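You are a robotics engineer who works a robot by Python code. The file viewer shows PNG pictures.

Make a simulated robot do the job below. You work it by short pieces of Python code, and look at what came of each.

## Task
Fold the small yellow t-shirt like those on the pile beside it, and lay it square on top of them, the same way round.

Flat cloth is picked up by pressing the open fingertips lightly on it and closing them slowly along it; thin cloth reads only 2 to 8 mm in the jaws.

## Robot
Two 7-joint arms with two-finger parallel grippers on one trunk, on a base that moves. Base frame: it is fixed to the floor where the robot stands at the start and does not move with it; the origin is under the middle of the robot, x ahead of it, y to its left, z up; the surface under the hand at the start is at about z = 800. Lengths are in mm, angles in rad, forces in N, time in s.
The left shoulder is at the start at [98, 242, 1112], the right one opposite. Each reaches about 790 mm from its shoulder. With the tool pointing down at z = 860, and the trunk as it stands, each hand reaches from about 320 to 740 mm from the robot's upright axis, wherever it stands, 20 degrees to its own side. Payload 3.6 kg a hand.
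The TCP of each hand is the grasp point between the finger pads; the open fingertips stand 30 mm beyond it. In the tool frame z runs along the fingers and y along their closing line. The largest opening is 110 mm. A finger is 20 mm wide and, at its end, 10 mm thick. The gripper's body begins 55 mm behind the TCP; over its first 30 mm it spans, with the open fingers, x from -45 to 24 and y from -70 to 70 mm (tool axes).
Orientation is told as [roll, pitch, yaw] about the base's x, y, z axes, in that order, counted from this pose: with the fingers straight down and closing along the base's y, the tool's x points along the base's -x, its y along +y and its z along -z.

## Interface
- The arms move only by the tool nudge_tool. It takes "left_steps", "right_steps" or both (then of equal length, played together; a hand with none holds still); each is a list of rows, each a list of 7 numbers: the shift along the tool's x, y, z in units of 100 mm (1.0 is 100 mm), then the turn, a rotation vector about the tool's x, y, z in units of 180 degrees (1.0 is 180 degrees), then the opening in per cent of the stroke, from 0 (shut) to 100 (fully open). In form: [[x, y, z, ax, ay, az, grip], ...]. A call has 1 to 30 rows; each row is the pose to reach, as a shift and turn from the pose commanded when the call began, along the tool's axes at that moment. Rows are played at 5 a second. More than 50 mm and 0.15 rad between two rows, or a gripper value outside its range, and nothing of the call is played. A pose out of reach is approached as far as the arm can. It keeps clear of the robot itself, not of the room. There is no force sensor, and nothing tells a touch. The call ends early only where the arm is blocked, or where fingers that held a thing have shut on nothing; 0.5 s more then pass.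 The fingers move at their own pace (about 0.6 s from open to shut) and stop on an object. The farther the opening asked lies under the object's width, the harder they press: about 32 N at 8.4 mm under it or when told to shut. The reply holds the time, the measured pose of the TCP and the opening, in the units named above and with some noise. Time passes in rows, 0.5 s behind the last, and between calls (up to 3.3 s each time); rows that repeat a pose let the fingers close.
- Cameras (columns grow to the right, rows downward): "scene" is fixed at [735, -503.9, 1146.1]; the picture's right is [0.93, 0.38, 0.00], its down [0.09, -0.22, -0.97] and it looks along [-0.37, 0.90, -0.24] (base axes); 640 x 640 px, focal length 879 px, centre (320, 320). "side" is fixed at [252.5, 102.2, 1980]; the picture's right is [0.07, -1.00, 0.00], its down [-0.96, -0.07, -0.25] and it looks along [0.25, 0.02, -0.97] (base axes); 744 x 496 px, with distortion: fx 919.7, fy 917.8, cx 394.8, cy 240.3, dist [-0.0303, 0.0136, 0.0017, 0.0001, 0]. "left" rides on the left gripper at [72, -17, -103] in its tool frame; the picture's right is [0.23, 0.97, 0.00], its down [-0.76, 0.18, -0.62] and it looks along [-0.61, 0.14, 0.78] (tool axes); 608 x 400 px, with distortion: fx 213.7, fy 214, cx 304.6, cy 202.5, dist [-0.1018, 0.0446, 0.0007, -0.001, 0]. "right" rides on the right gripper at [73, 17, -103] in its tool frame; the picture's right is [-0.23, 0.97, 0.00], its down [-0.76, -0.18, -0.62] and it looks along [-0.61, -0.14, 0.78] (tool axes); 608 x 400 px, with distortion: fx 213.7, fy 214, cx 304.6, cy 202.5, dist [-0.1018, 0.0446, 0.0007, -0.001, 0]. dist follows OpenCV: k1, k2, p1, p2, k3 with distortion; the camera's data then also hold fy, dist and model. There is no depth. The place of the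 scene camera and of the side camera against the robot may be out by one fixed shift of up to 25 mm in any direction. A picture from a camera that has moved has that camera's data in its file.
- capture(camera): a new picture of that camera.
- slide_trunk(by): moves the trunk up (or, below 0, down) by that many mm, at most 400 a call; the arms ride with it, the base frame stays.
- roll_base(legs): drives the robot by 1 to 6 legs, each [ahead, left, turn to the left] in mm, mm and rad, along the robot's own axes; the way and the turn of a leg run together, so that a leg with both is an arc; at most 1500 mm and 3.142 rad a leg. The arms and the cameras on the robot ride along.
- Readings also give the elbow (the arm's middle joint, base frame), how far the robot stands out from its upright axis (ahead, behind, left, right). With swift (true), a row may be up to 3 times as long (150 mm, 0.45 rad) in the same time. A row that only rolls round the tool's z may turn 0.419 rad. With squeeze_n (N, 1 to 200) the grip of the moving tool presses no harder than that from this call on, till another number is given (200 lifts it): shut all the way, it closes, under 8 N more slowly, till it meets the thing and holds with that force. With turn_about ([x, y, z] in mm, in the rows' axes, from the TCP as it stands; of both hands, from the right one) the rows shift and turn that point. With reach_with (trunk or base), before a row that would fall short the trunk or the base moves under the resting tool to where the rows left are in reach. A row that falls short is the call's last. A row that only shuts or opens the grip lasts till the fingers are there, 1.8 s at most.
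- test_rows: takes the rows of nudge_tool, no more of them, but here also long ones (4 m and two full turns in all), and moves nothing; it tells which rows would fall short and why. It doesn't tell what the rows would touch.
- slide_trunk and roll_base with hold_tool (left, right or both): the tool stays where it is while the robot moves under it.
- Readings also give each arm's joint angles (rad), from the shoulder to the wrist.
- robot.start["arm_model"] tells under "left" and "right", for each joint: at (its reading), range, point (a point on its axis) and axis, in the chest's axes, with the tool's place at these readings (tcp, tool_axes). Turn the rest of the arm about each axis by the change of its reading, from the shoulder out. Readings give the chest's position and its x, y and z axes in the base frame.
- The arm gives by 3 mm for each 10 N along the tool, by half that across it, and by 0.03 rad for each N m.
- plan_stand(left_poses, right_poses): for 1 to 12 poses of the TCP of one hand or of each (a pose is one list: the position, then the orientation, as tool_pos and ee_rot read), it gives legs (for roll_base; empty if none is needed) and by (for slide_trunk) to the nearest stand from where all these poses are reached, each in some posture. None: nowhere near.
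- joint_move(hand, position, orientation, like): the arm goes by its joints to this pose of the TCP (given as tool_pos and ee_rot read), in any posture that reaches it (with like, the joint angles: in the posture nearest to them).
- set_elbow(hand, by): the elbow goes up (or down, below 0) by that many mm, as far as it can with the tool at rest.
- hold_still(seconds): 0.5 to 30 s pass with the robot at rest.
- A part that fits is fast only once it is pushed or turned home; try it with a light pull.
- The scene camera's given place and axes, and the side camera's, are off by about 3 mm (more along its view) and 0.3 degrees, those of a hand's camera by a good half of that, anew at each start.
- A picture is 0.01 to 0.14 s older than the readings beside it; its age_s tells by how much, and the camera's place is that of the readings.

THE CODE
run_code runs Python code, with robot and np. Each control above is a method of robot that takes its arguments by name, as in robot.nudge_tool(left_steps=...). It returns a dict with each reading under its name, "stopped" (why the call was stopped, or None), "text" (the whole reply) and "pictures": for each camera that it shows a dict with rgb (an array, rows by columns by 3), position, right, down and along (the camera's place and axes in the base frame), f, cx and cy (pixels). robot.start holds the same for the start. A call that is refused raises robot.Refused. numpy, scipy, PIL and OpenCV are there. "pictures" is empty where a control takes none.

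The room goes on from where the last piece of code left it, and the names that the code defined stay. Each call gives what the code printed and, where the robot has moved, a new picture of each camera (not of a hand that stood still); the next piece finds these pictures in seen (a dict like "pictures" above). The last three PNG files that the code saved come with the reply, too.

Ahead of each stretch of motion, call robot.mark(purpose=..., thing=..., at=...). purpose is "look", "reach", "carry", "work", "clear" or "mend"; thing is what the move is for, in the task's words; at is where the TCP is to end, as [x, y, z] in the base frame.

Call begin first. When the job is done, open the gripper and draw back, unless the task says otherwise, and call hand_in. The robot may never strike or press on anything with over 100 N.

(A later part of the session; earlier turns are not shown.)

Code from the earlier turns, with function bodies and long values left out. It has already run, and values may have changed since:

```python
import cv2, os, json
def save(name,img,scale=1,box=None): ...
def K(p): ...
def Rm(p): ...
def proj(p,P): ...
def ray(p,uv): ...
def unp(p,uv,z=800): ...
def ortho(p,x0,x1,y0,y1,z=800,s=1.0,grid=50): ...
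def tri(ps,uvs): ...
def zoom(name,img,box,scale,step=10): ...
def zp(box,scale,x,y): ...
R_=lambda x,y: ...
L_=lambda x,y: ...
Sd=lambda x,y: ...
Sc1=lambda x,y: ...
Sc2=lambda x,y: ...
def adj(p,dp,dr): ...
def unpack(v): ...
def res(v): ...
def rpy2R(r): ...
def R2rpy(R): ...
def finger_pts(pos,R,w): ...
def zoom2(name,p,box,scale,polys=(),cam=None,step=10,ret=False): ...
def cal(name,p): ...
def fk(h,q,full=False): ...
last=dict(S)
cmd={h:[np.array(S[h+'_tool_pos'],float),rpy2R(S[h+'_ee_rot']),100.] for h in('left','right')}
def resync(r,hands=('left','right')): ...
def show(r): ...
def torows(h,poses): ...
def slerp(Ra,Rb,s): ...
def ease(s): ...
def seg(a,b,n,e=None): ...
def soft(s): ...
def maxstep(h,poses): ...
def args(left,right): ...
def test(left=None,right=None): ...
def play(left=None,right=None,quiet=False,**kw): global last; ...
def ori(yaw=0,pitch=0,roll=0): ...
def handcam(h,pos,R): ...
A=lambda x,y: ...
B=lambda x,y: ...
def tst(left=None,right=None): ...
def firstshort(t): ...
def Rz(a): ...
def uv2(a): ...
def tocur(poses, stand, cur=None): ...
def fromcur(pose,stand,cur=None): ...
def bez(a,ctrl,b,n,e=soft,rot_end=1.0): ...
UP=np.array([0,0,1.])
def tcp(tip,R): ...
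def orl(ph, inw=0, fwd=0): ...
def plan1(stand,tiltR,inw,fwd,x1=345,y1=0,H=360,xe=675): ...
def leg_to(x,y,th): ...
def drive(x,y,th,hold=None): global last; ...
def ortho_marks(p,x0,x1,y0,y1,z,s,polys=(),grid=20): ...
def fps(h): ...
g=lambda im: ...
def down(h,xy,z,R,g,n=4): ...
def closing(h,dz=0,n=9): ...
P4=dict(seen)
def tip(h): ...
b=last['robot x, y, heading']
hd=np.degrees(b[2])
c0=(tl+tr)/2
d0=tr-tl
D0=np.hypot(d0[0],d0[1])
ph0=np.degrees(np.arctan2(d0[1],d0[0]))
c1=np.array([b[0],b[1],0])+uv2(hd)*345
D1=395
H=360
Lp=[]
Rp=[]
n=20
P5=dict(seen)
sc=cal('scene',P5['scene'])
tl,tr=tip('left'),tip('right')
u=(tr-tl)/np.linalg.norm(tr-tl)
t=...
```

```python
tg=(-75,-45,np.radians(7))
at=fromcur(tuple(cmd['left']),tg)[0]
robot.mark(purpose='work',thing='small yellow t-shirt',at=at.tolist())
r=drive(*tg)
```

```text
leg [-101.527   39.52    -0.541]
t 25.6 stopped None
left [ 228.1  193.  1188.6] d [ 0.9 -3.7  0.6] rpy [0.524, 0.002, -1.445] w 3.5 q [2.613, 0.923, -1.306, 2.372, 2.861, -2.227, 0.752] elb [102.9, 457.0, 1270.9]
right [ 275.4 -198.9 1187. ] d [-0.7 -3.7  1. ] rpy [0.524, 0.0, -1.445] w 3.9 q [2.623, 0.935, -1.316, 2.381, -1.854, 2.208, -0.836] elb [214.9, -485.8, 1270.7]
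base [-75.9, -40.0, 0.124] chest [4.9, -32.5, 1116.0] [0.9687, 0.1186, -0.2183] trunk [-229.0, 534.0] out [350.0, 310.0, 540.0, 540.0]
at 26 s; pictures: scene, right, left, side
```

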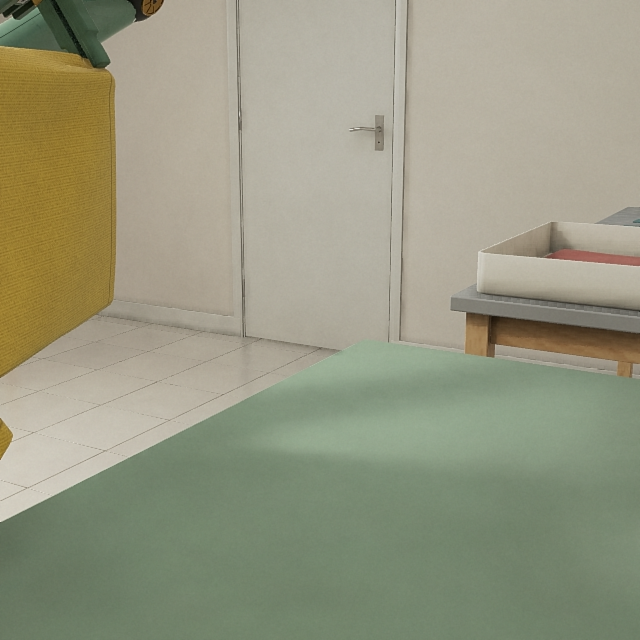

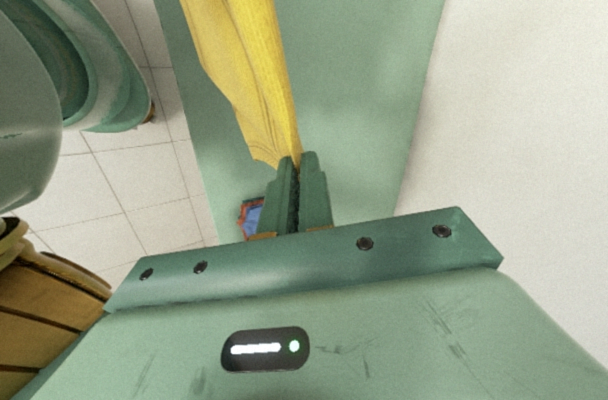

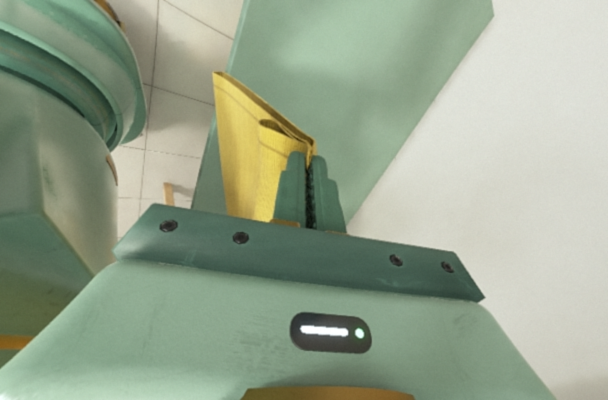

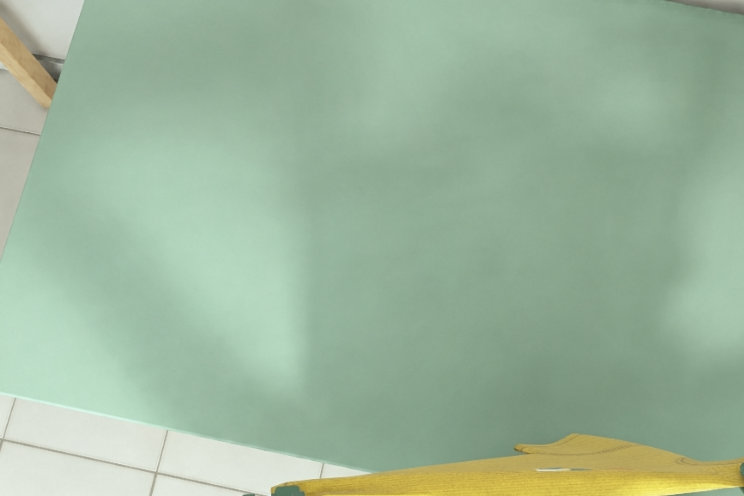

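```python
P6=dict(seen); 
dl=tip('left').copy()
resync(last); cmd['right'][0][2]-=0.8
tl,tr=tip('left'),tip('right'); u=(tr-tl); u[2]=0; D=np.linalg.norm(u); u/=D; nrm=np.array([-u[1],u[0],0])
print(tl,tr,D,np.degrees(np.arctan2(u[1],u[0])))
zoom('z1.png',P6['side']['rgb'],(490,415,700,496),6)
for z in(835,842):
    X=unp(cal('side',P6['side']),[(576,433.5)],z)[0]; print(X,(X-tl)@u,(X-tl)@nrm)
from scipy.interpolate import PchipInterpolator
def laypath(keys,n,e=soft):
    keys=np.array(keys,float); L=np.r_[0,np.cumsum(np.linalg.norm(np.diff(keys[:,:2],axis=0),axis=1))]
    f=PchipInterpolator(L,keys); return [f(e(i/n)*L[-1]) for i in range(1,n+1)]
yaw=np.degrees(np.arctan2(u[1],u[0]))
def poses_from(path):
    Lp=[];Rp=[]
    for dx,h,fw in path:
        a=orl(yaw,0,fw); 
        pl=tl+nrm*dx; pl[2]=802+h; pr=tr+nrm*dx; pr[2]=800+h
        Lp.append((tcp(pl,a),a,0)); Rp.append((tcp(pr,a),a,0))
    return Lp,Rp
for xe,fw in [(345,0),(365,6),(380,10)]:
    path=laypath([(0,360,30),(22,324,26),(115,306,18),(170,262,14),(xe,55,fw)],22)
    Lp,Rp=poses_from(path); print(xe,fw,maxstep('left',Lp),tst(Lp,Rp)[:300])
```

```text
[ 242.98529378  194.93481877 1162.62531029] [ 290.29181161 -197.01672018 1160.22525834] 394.79604292916997 -83.11798507194153
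[ 333.5792676  -112.31419204  835.        ] 315.8907245806329 53.12506805564692
[ 333.13460731 -110.98450965  842.        ] 314.51734103966777 52.842941009484065
345 0 (np.float64(27.8), 0.034) every row is in reach
365 6 (np.float64(28.6), 0.035) every row is in reach
380 10 (np.float64(29.3), 0.035) every row is in reach
at 28 s; pictures: scene, side, z1.png
```

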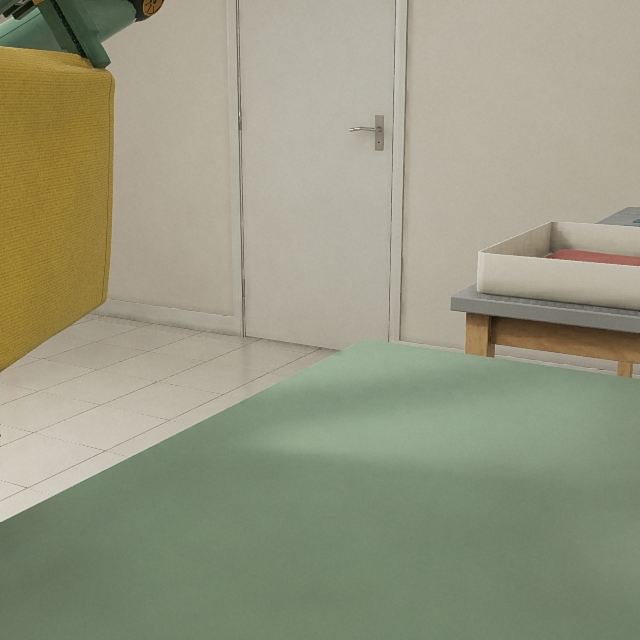

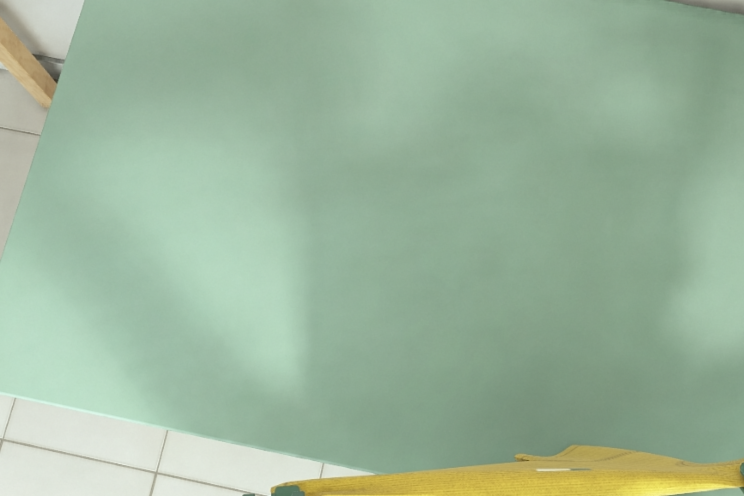

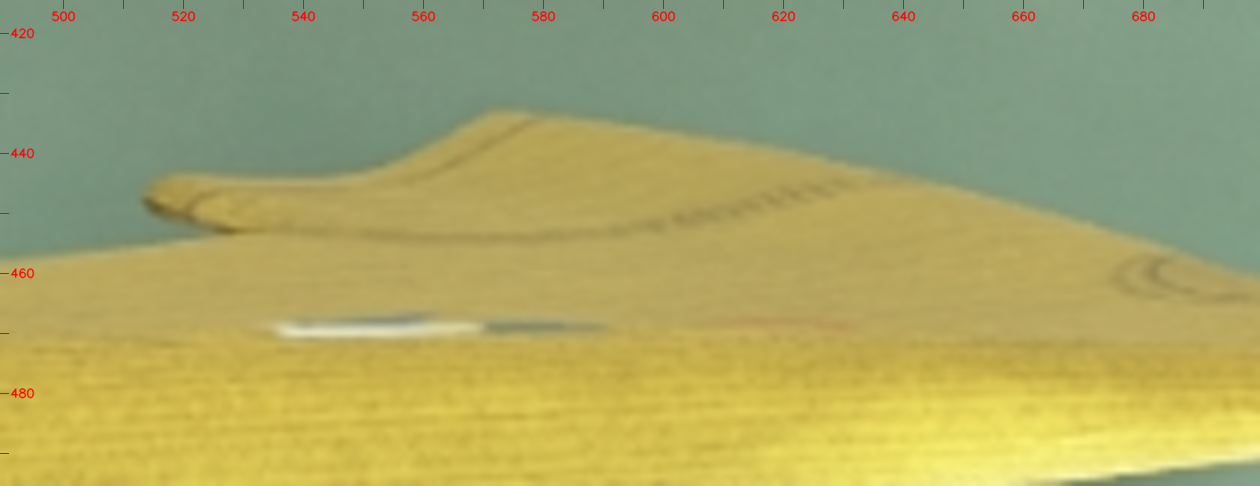

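```python
path=laypath([(0,360,30),(24,326,25),(110,308,17),(165,272,14)],9,lambda s:0.7*s+0.3*ease(s))
Lp,Rp=poses_from(path); print(np.round(path).tolist())
robot.mark(purpose='work',thing='small yellow t-shirt',at=poses_from([(380,10,10)])[0][0][0].tolist())
r=play(Lp,Rp)
```

```text
[[9.0, 343.0, 28.0], [21.0, 328.0, 25.0], [40.0, 321.0, 23.0], [64.0, 317.0, 21.0], [91.0, 313.0, 18.0], [114.0, 306.0, 17.0], [134.0, 296.0, 15.0], [151.0, 284.0, 15.0], [165.0, 272.0, 14.0]]
t 30.1 stopped None
left [ 400.1  214.  1103.2] d [0.5 0.2 0.1] rpy [0.248, -0.002, -1.45] w 3.5 q [2.082, 0.77, -1.356, 1.888, 2.485, -2.244, 0.368] elb [200.9, 433.0, 1188.2]
right [ 447.1 -178.7 1101.5] d [ 0.2 -0.6  0.4] rpy [0.244, 0.002, -1.45] w 3.9 q [2.295, 0.789, -1.634, 1.892, -2.016, 1.993, -1.122] elb [288.0, -444.0, 1227.1]
base [-75.9, -40.0, 0.124] chest [5.0, -32.5, 1115.9] [0.9686, 0.1185, -0.2185] trunk [-229.0, 534.0] out [540.0, 310.0, 500.0, 510.0]
at 30 s; pictures: scene, right, left, side
```

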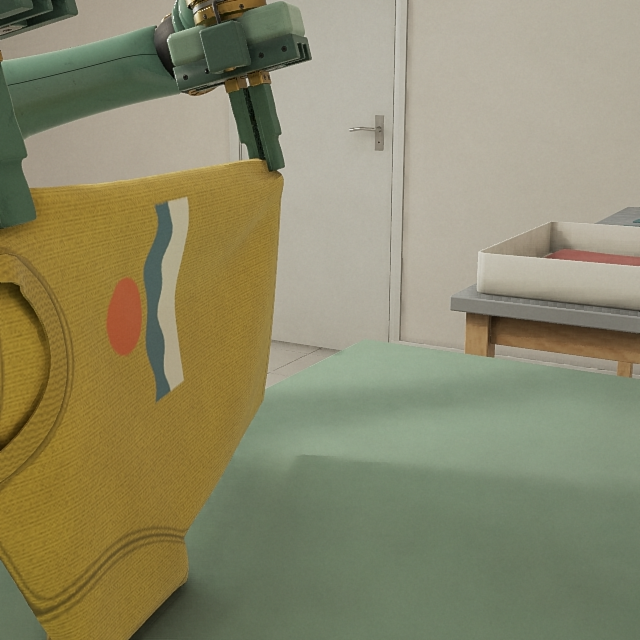

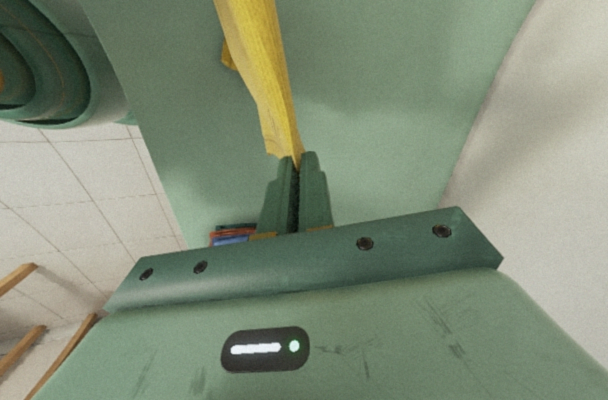

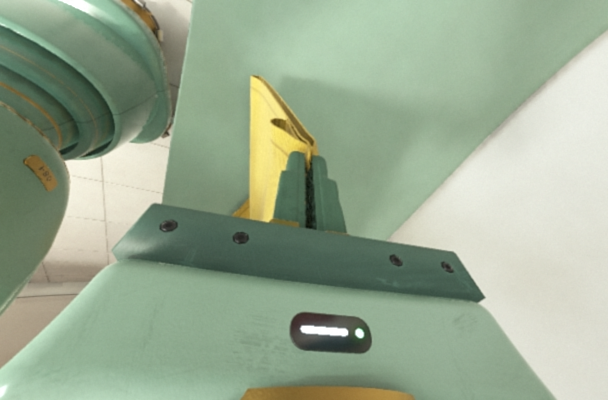

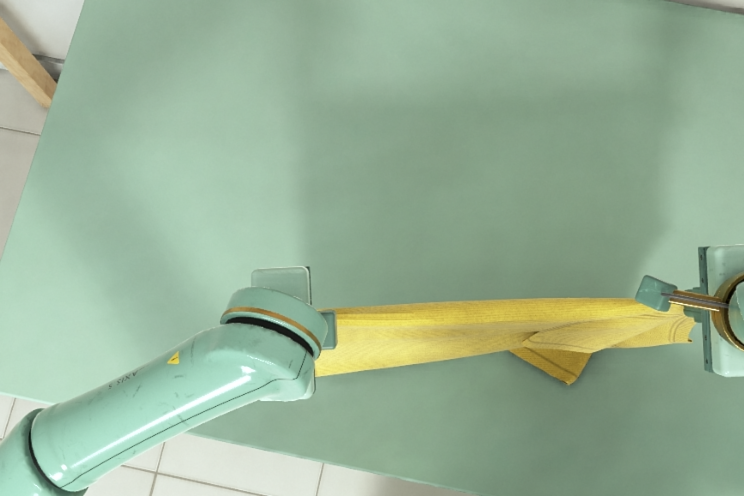

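```python
P7=dict(seen)
X=unp(cal('side',P7['side']),[(570,384)],800)[0]; print(X,(X-tl)@u,(X-tl)@nrm)
b=last['robot x, y, heading']
robot.mark(purpose='work',thing='small yellow t-shirt',at=poses_from([(445,10,0)])[0][0][0].tolist())
r=drive(b[0]+112*np.cos(b[2]),b[1]+112*np.sin(b[2]),b[2],hold='both')
```

```text
[ 396.5357395  -110.09751262  800.        ] 321.2337886465913 115.89355288715113
leg [112.  -0.   0.]
t 33.4 stopped None
left [ 400.2  213.7 1103. ] d [ 0.6 -0.1 -0.1] rpy [0.242, 0.002, -1.449] w 3.5 q [2.262, 0.909, -1.398, 2.278, 2.669, -2.169, 0.599] elb [265.9, 473.0, 1213.1]
right [ 446.5 -177.9 1101.9] d [-0.4  0.2  0.8] rpy [0.246, -0.003, -1.45] w 3.9 q [2.356, 0.923, -1.504, 2.288, -1.918, 2.079, -0.885] elb [368.8, -463.9, 1227.2]
base [40.2, -27.6, 0.124] chest [116.4, -18.7, 1115.7] [0.9686, 0.1185, -0.2187] trunk [-229.0, 534.0] out [430.0, 310.0, 530.0, 540.0]
at 33 s; pictures: scene, side
```

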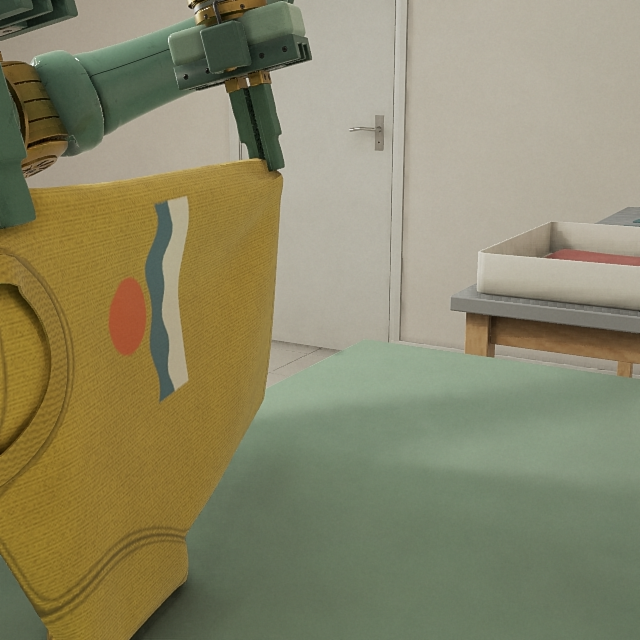

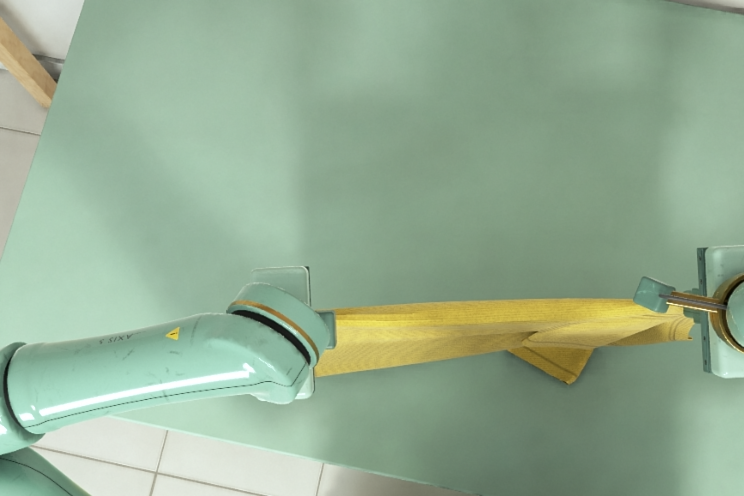

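```python
for xe,fw in [(448,-8),(448,-4),(448,0)]:
    path=laypath([(165,272,14),(305,142,5),(xe-25,26,fw*0.8),(xe,12,fw)],18)
    Lp,Rp=poses_from(path); t=tst(Lp,Rp); print(xe,fw,maxstep('left',Lp),t[:200])
    if t.startswith('every'): break
if t.startswith('every'): r=play(Lp,Rp)
```

```text
448 -8 (np.float64(27.4), 0.033) left hand would fall short: row 18 (row 18: the arm is stretched; short by 14.0 mm and 0.017 rad; the last pose is in reach with the trunk moved by -150.0 mm; with reach_with the robot looks for a pla
448 -4 (np.float64(27.3), 0.025) every row is in reach
t 38.6 stopped None
left [689.8 249.3 843.1] d [-0.   0.4 -0.8] rpy [-0.073, 0.002, -1.45] w 3.5 q [1.628, 0.042, -1.307, 0.251, 1.895, -1.88, -0.77] elb [416.1, 245.9, 1068.8]
right [ 737.6 -143.1  842.6] d [ 0.5 -0.   0.7] rpy [-0.067, -0.004, -1.45] w 3.7 q [1.698, 0.087, -1.808, 0.342, -1.904, 1.768, -1.869] elb [474.1, -217.1, 1075.8]
base [40.2, -27.6, 0.124] chest [116.8, -18.9, 1115.7] [0.9685, 0.1185, -0.2191] trunk [-229.0, 534.0] out [750.0, 310.0, 300.0, 310.0]
at 39 s; pictures: scene, right, left, side
```

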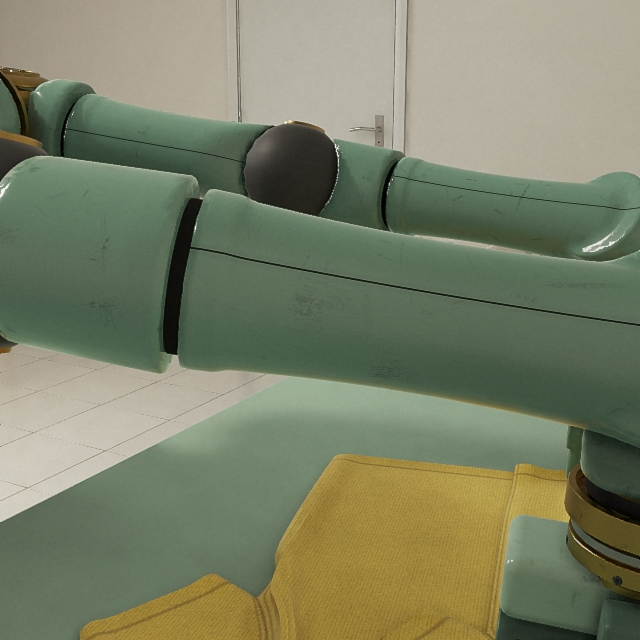

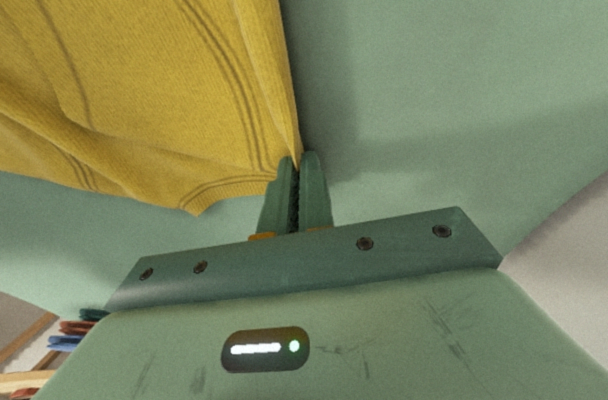

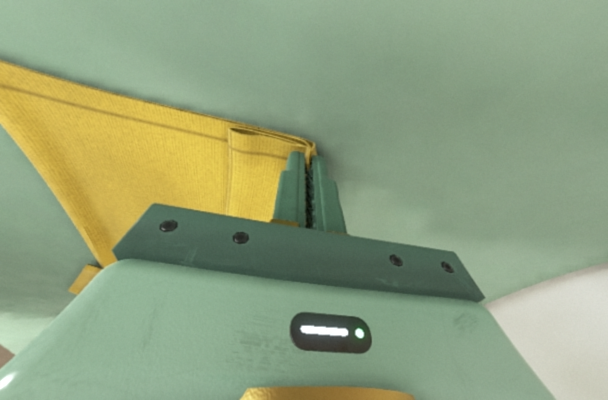

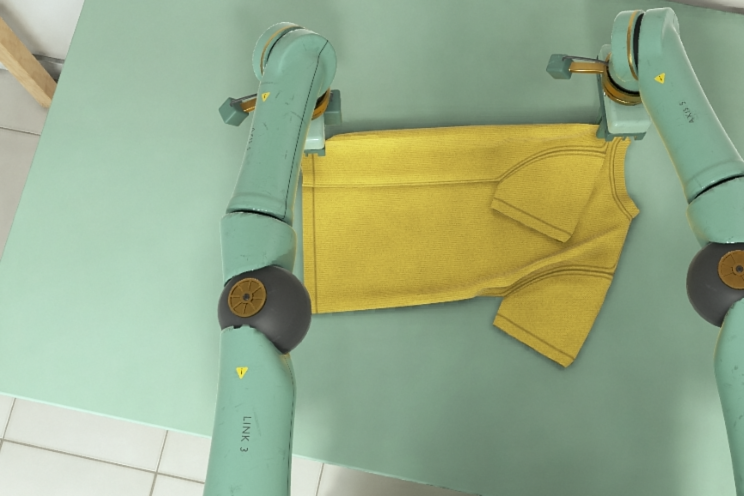

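```python
P8=dict(seen)
def orthoR(p,org,ang,a0,a1,b0,b1,z,s=2,grid=50):
    # picture up = direction ang (a), picture left = b
    q=dict(p); Rr=Rz(-np.radians(ang)); q['position']=Rr@(p['position']-np.array([org[0],org[1],0.]))
    for k in('right','down','along'): q[k]=Rr@p[k]
    return ortho(q,a0,a1,b0,b1,z,s,grid)
BS=last['robot x, y, heading']; HD=6.9
def W(a,b,z=0): return np.array([BS[0],BS[1],0.])+uv2(HD)*a+uv2(HD+90)*b+UP*z
def toF(P): d=np.asarray(P)-np.array([BS[0],BS[1],0.]); return np.stack([d@uv2(HD),d@uv2(HD+90),d[...,2]],-1)
save('z1.png',orthoR(cal('side',P8['side']),BS,HD,320,740,-280,260,805,2.4))
zoom('z2.png',P8['scene']['rgb'],(60,430,540,640),2.6)
print(toF(tip('left')),toF(tip('right')))
```

```text
[676.05119682 196.42046438 814.        ] [ 675.92727085 -198.3755591   812.        ]
at 39 s; pictures: z1.png, z2.png
```

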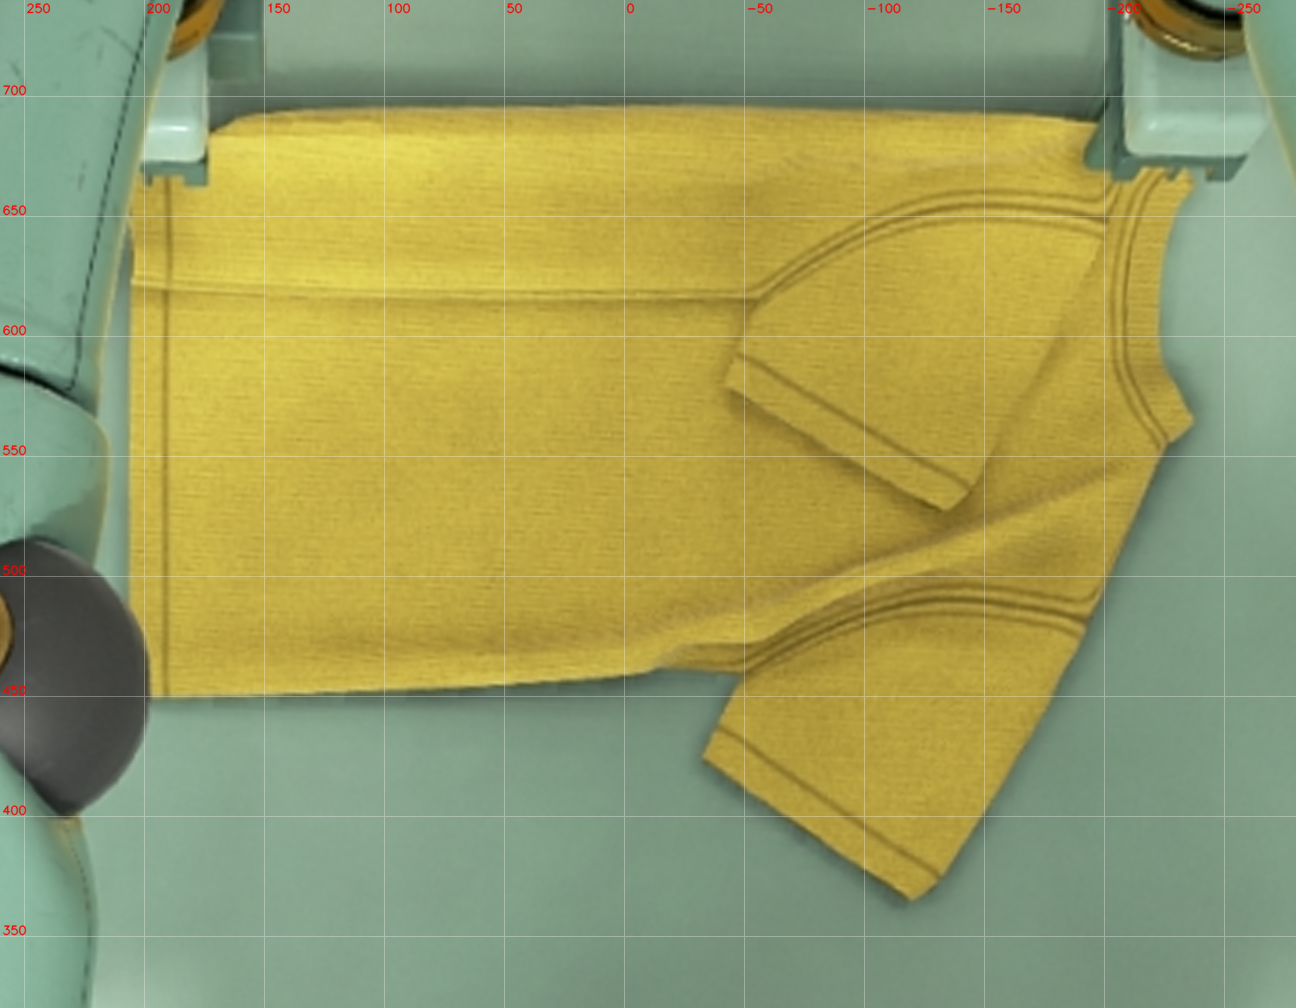

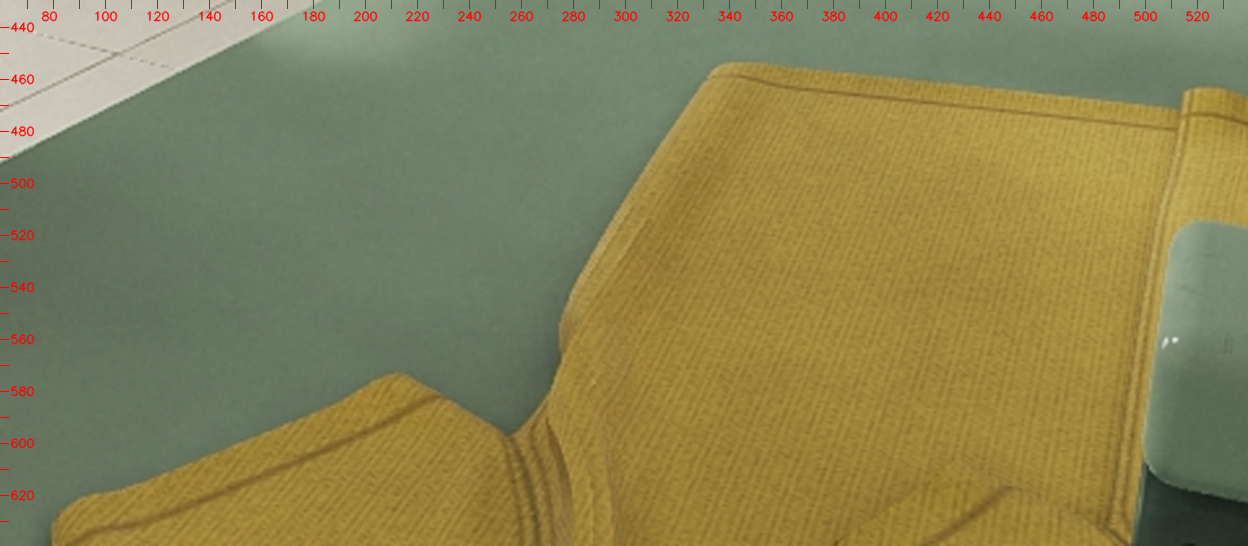

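```python
YAW=HD-90
def pose(a,b,z,g,inw=0,fwd=0,yaw=None):
    R=orl(YAW if yaw is None else yaw,inw,fwd); return (tcp(W(a,b,z),R),R,g)
def rel(h,bq,z0,tgt,n=12):
    ps=[pose(677,bq,z0+2,14,0,-3),pose(679,bq,z0+5,28,0,-2),pose(683,bq,z0+16,32,0,0),pose(686,bq,z0+38,32,0,2)]
    return ps+bez(ps[-1],[ps[-1][0]+UP*70-uv2(HD)*10,tgt[0]+UP*70+uv2(HD)*20],tgt,n)
tL=pose(468,190,860,30); tR=pose(388,-122,860,30)
Lp=rel('left',196.4,814,tL); Rp=rel('right',-198.4,812,tR)
print(maxstep('left',Lp),maxstep('right',Rp))
t=tst(Lp+[pose(468,190,800,30)],Rp+[pose(388,-122,798,30)]); print(t)
if t.startswith('every'):
    robot.mark(purpose='clear',thing='small yellow t-shirt',at=Lp[3][0].tolist())
    r=play(Lp[:4],Rp[:4],quiet=True)
    robot.mark(purpose='reach',thing='small yellow t-shirt',at=pose(468,190,800,30)[0].tolist())
    r=play(Lp[4:],Rp[4:])
```

```text
(np.float64(26.7), 0.035) (np.float64(35.4), 0.035)
every row is in reach
t 42.8 stopped None
left [481.6 217.3 889.6] d [-0.4  0.1 -0.4] rpy [0.0, 0.002, -1.45] w 32.5 q [1.593, 0.796, -1.433, 1.988, 2.098, -1.988, 0.262] elb [315.0, 453.2, 1069.1]
right [ 439.8 -102.7  890.3] d [-0.2 -0.6  0.3] rpy [0.004, -0.005, -1.45] w 34.8 q [1.845, 0.648, -1.744, 2.236, -2.157, 1.731, -0.513] elb [449.0, -388.0, 1121.2]
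base [40.2, -27.6, 0.124] chest [116.5, -18.9, 1115.7] [0.9686, 0.1185, -0.2187] trunk [-229.0, 534.0] out [520.0, 310.0, 510.0, 470.0]
at 43 s; pictures: scene, right, left, side
```

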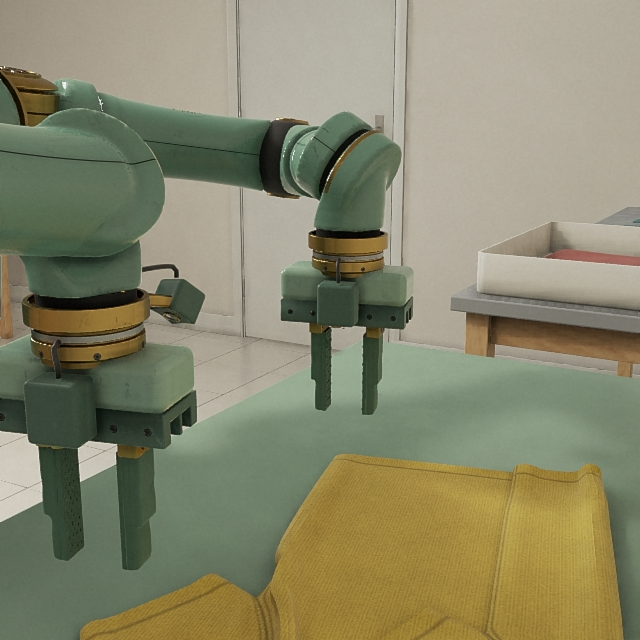

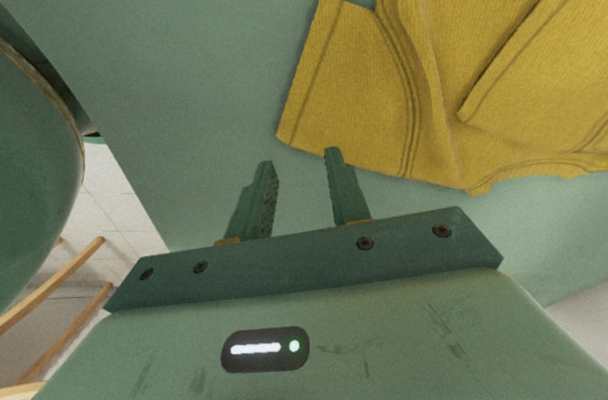

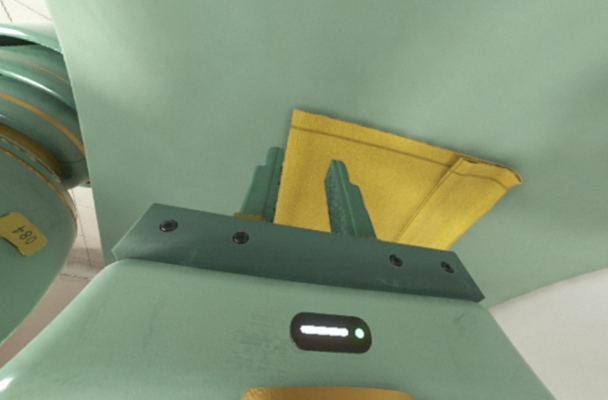

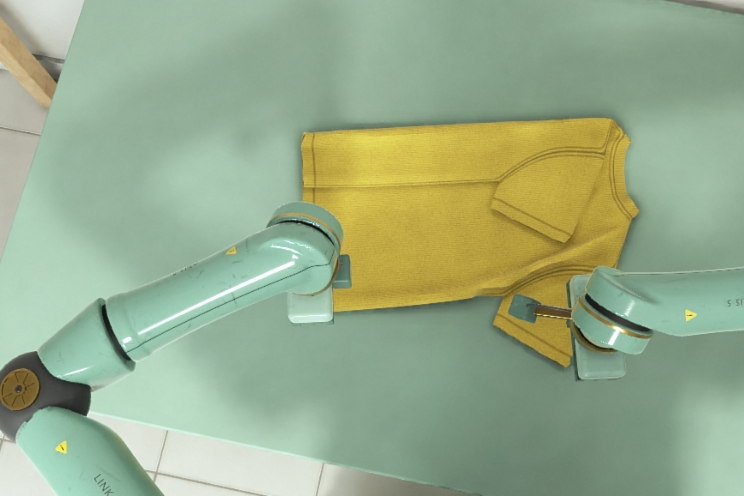

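```python
P9=dict(seen)
def fmarks(im,polys,a1,b1,s):
    for poly in polys:
        f=toF(np.asarray(poly)); q=np.c_[(b1-f[:,1])*s,(a1-f[:,0])*s].round().astype(np.int32)
        cv2.polylines(im,[q],True,(255,0,0),1,cv2.LINE_AA)
    return im
def viewF(name,p,a0,a1,b0,b1,z,s,polys=(),grid=20):
    save(name,fmarks(orthoR(p,BS,HD,a0,a1,b0,b1,z,s,grid),polys,a1,b1,s))
viewF('z1.png',cal('side',P9['side']),340,730,-260,240,806,2.6,grid=50)
viewF('z2.png',P9['left'],420,720,100,240,803,4,fps('left'))
viewF('z3.png',P9['right'],340,720,-260,0,802,3.4,fps('right'))
```

```text
at 43 s; pictures: z1.png, z2.png, z3.png
```

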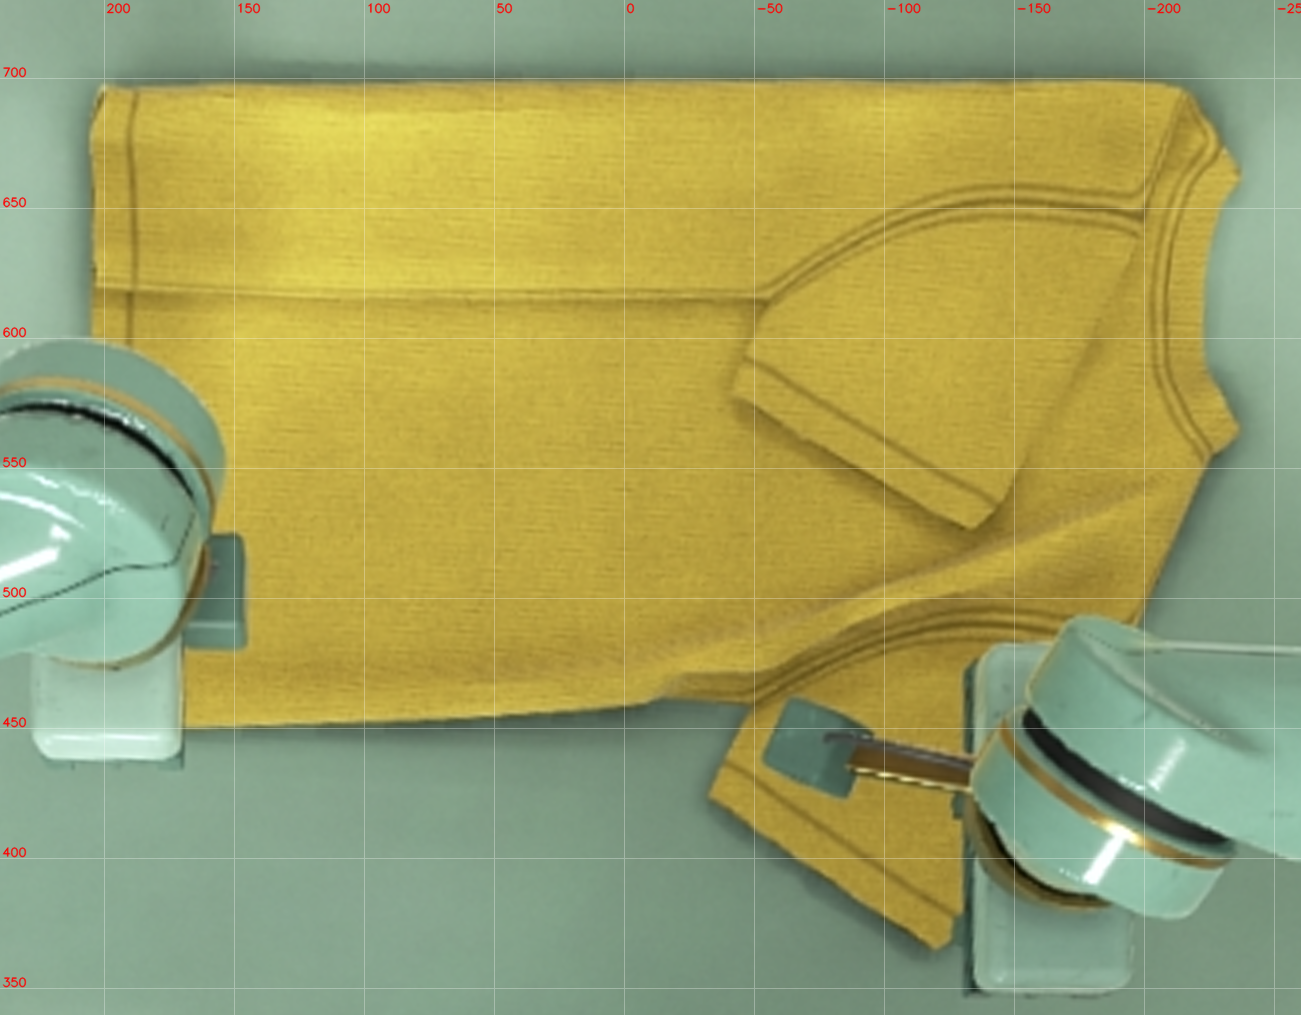

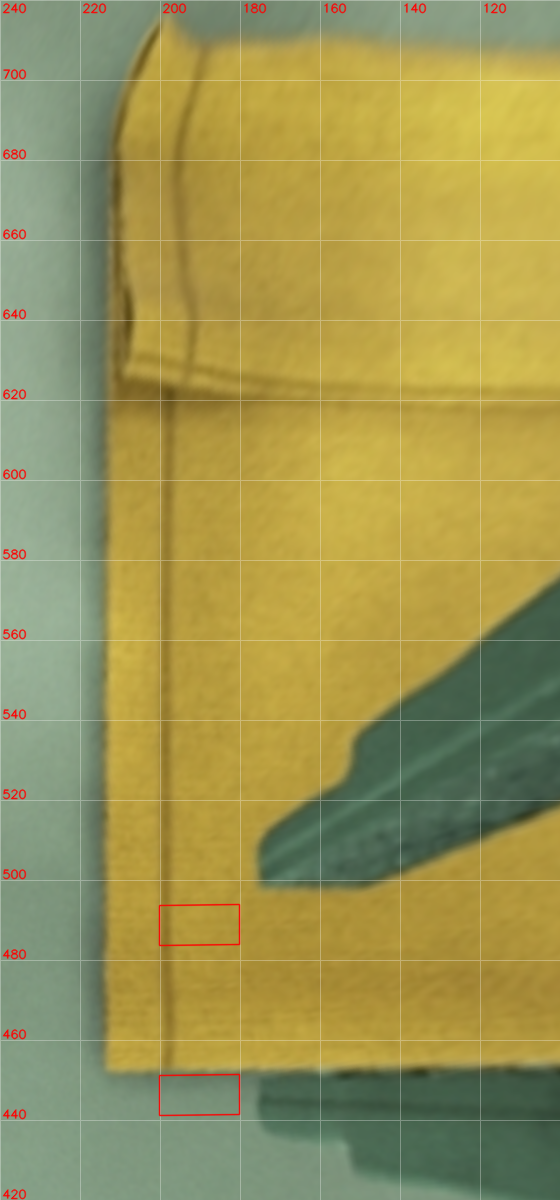

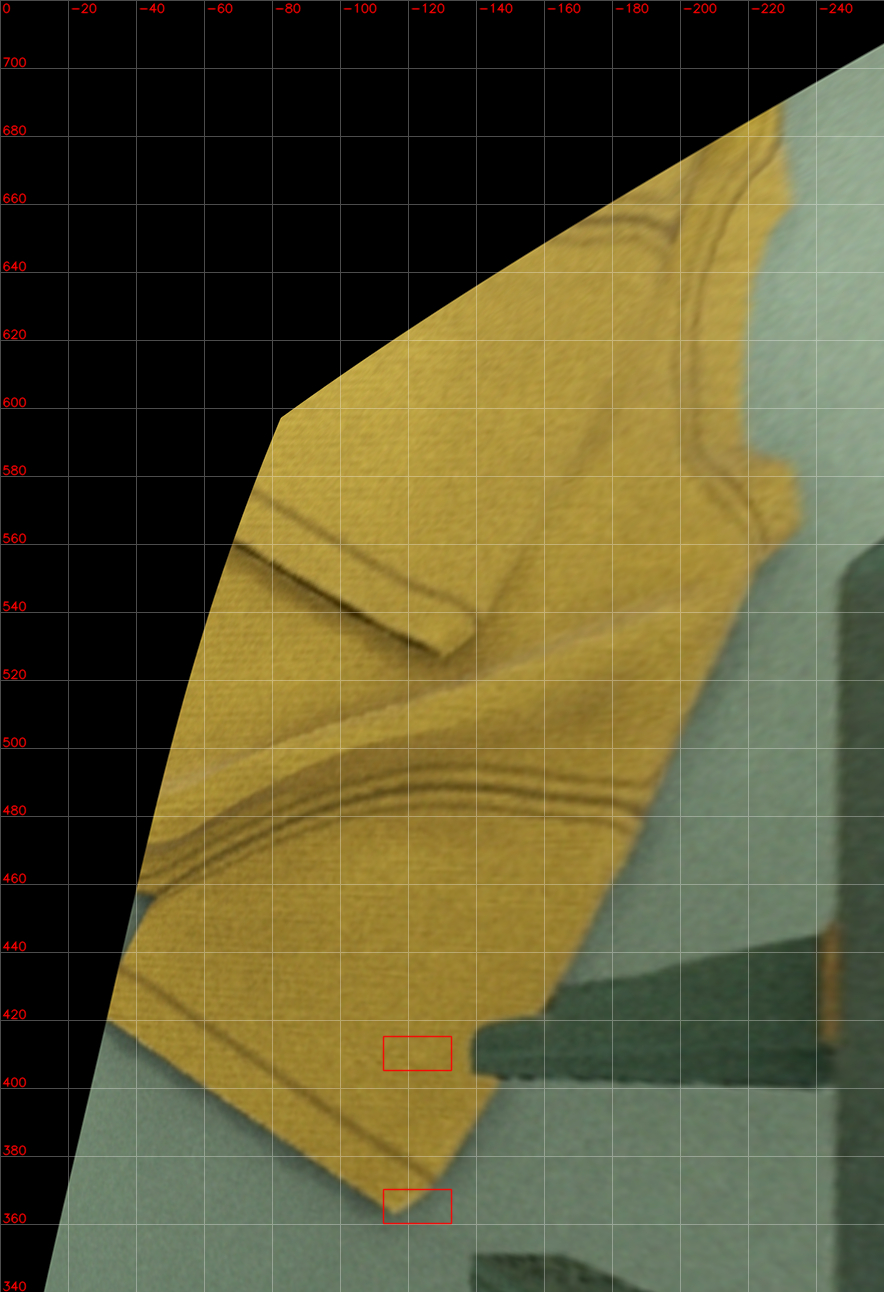

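```python
a=pose(471.5,199.5,800.5,27.5); b=pose(394,-108,797.5,28.5)
def downp(h,b,n=6):
    a=tuple(cmd[h]); return bez(a,[b[0]+UP*(a[0][2]-b[0][2])*0.6],b,n,lambda s:0.5*ease(s)+0.5*(1-(1-s)**1.7),rot_end=0.6)
Lp=downp('left',a); Rp=downp('right',b); print(maxstep('left',Lp),maxstep('right',Rp))
robot.mark(purpose='reach',thing='small yellow t-shirt',at=a[0].tolist())
r=play(Lp,Rp)
```

```text
(np.float64(13.2), 0.0) (np.float64(14.2), 0.0)
t 44.2 stopped None
left [484.1 227.3 833.5] d [-0.2  0.2  3. ] rpy [0.004, 0.006, -1.451] w 29.6 q [1.445, 0.801, -1.429, 1.937, 1.911, -1.89, 0.154] elb [304.9, 453.0, 1036.2]
right [444.4 -87.7 830.3] d [ 0.1 -0.2  2.8] rpy [0.004, -0.005, -1.448] w 31.8 q [1.719, 0.578, -1.819, 2.142, -2.274, 1.637, -0.468] elb [455.9, -369.2, 1084.9]
base [40.2, -27.6, 0.124] chest [115.6, -19.1, 1116.3] [0.9689, 0.1185, -0.2174] trunk [-229.0, 534.0] out [530.0, 310.0, 510.0, 460.0]
at 44 s; pictures: scene, right, left, side
```

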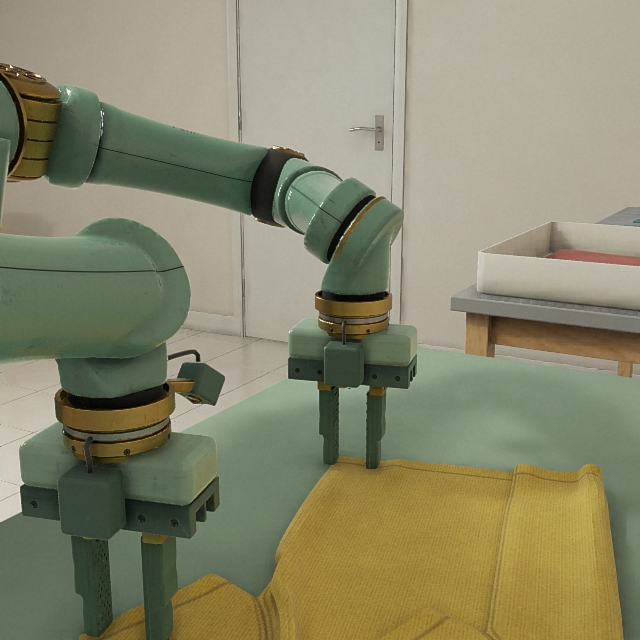

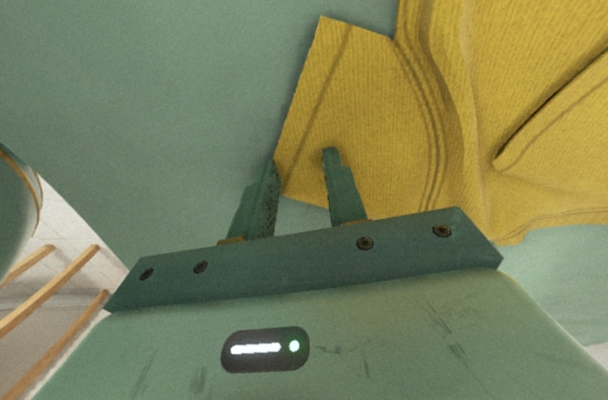

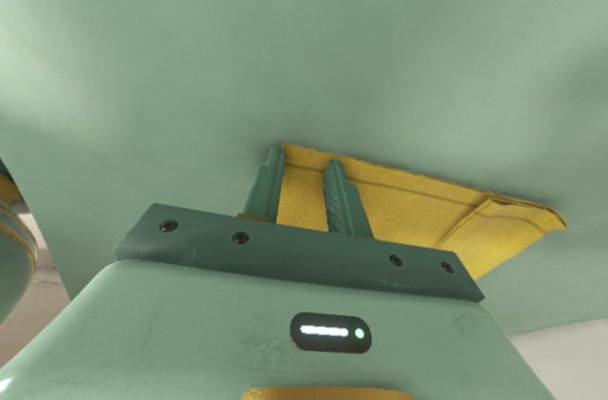

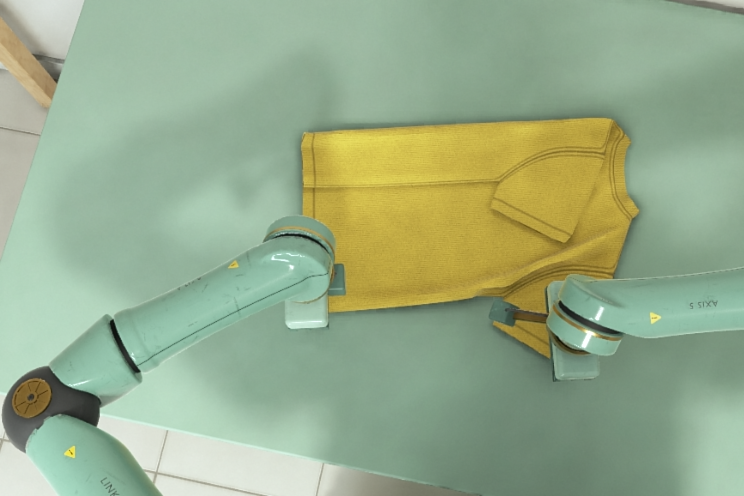

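```python
def closing2(h,shift,n=6,wend=4):
    p,R,g=cmd[h]; w0=g*1.1; out=[]
    for i in range(1,n+1):
        w=w0*(1-i/n); k=(w0-max(w,wend))/(w0-wend)
        out.append((p+np.asarray(shift)*k,R,w/1.1))
    out.append(out[-1])
    return out
robot.mark(purpose='work',thing='small yellow t-shirt',at=(cmd['left'][0]+uv2(HD)*12).tolist())
r=play(closing2('left',uv2(HD)*12),closing2('right',uv2(HD)*12))
P10={k:robot.capture(camera=k)['pictures'][k] for k in('left','right')}
zoom('z1.png',P10['left']['rgb'],(240,115,400,215),7)
zoom('z2.png',P10['right']['rgb'],(240,100,400,215),7)
```

```text
t 46.0 stopped None
left [495.7 228.4 833.5] d [-0.5 -0.1  3. ] rpy [0.003, 0.003, -1.452] w 0.0 q [1.45, 0.782, -1.424, 1.888, 1.915, -1.892, 0.124] elb [310.1, 449.1, 1035.0]
right [455.6 -86.1 830.2] d [-0.6 -0.1  2.7] rpy [-0.003, 0.0, -1.445] w 1.9 q [1.721, 0.576, -1.812, 2.098, -2.248, 1.627, -0.513] elb [457.1, -368.0, 1086.0]
base [40.2, -27.6, 0.124] chest [115.7, -19.1, 1116.0] [0.9688, 0.1185, -0.2177] trunk [-229.0, 534.0] out [540.0, 310.0, 500.0, 460.0]
at 46 s; pictures: scene, right, left, side, z1.png, z2.png
```

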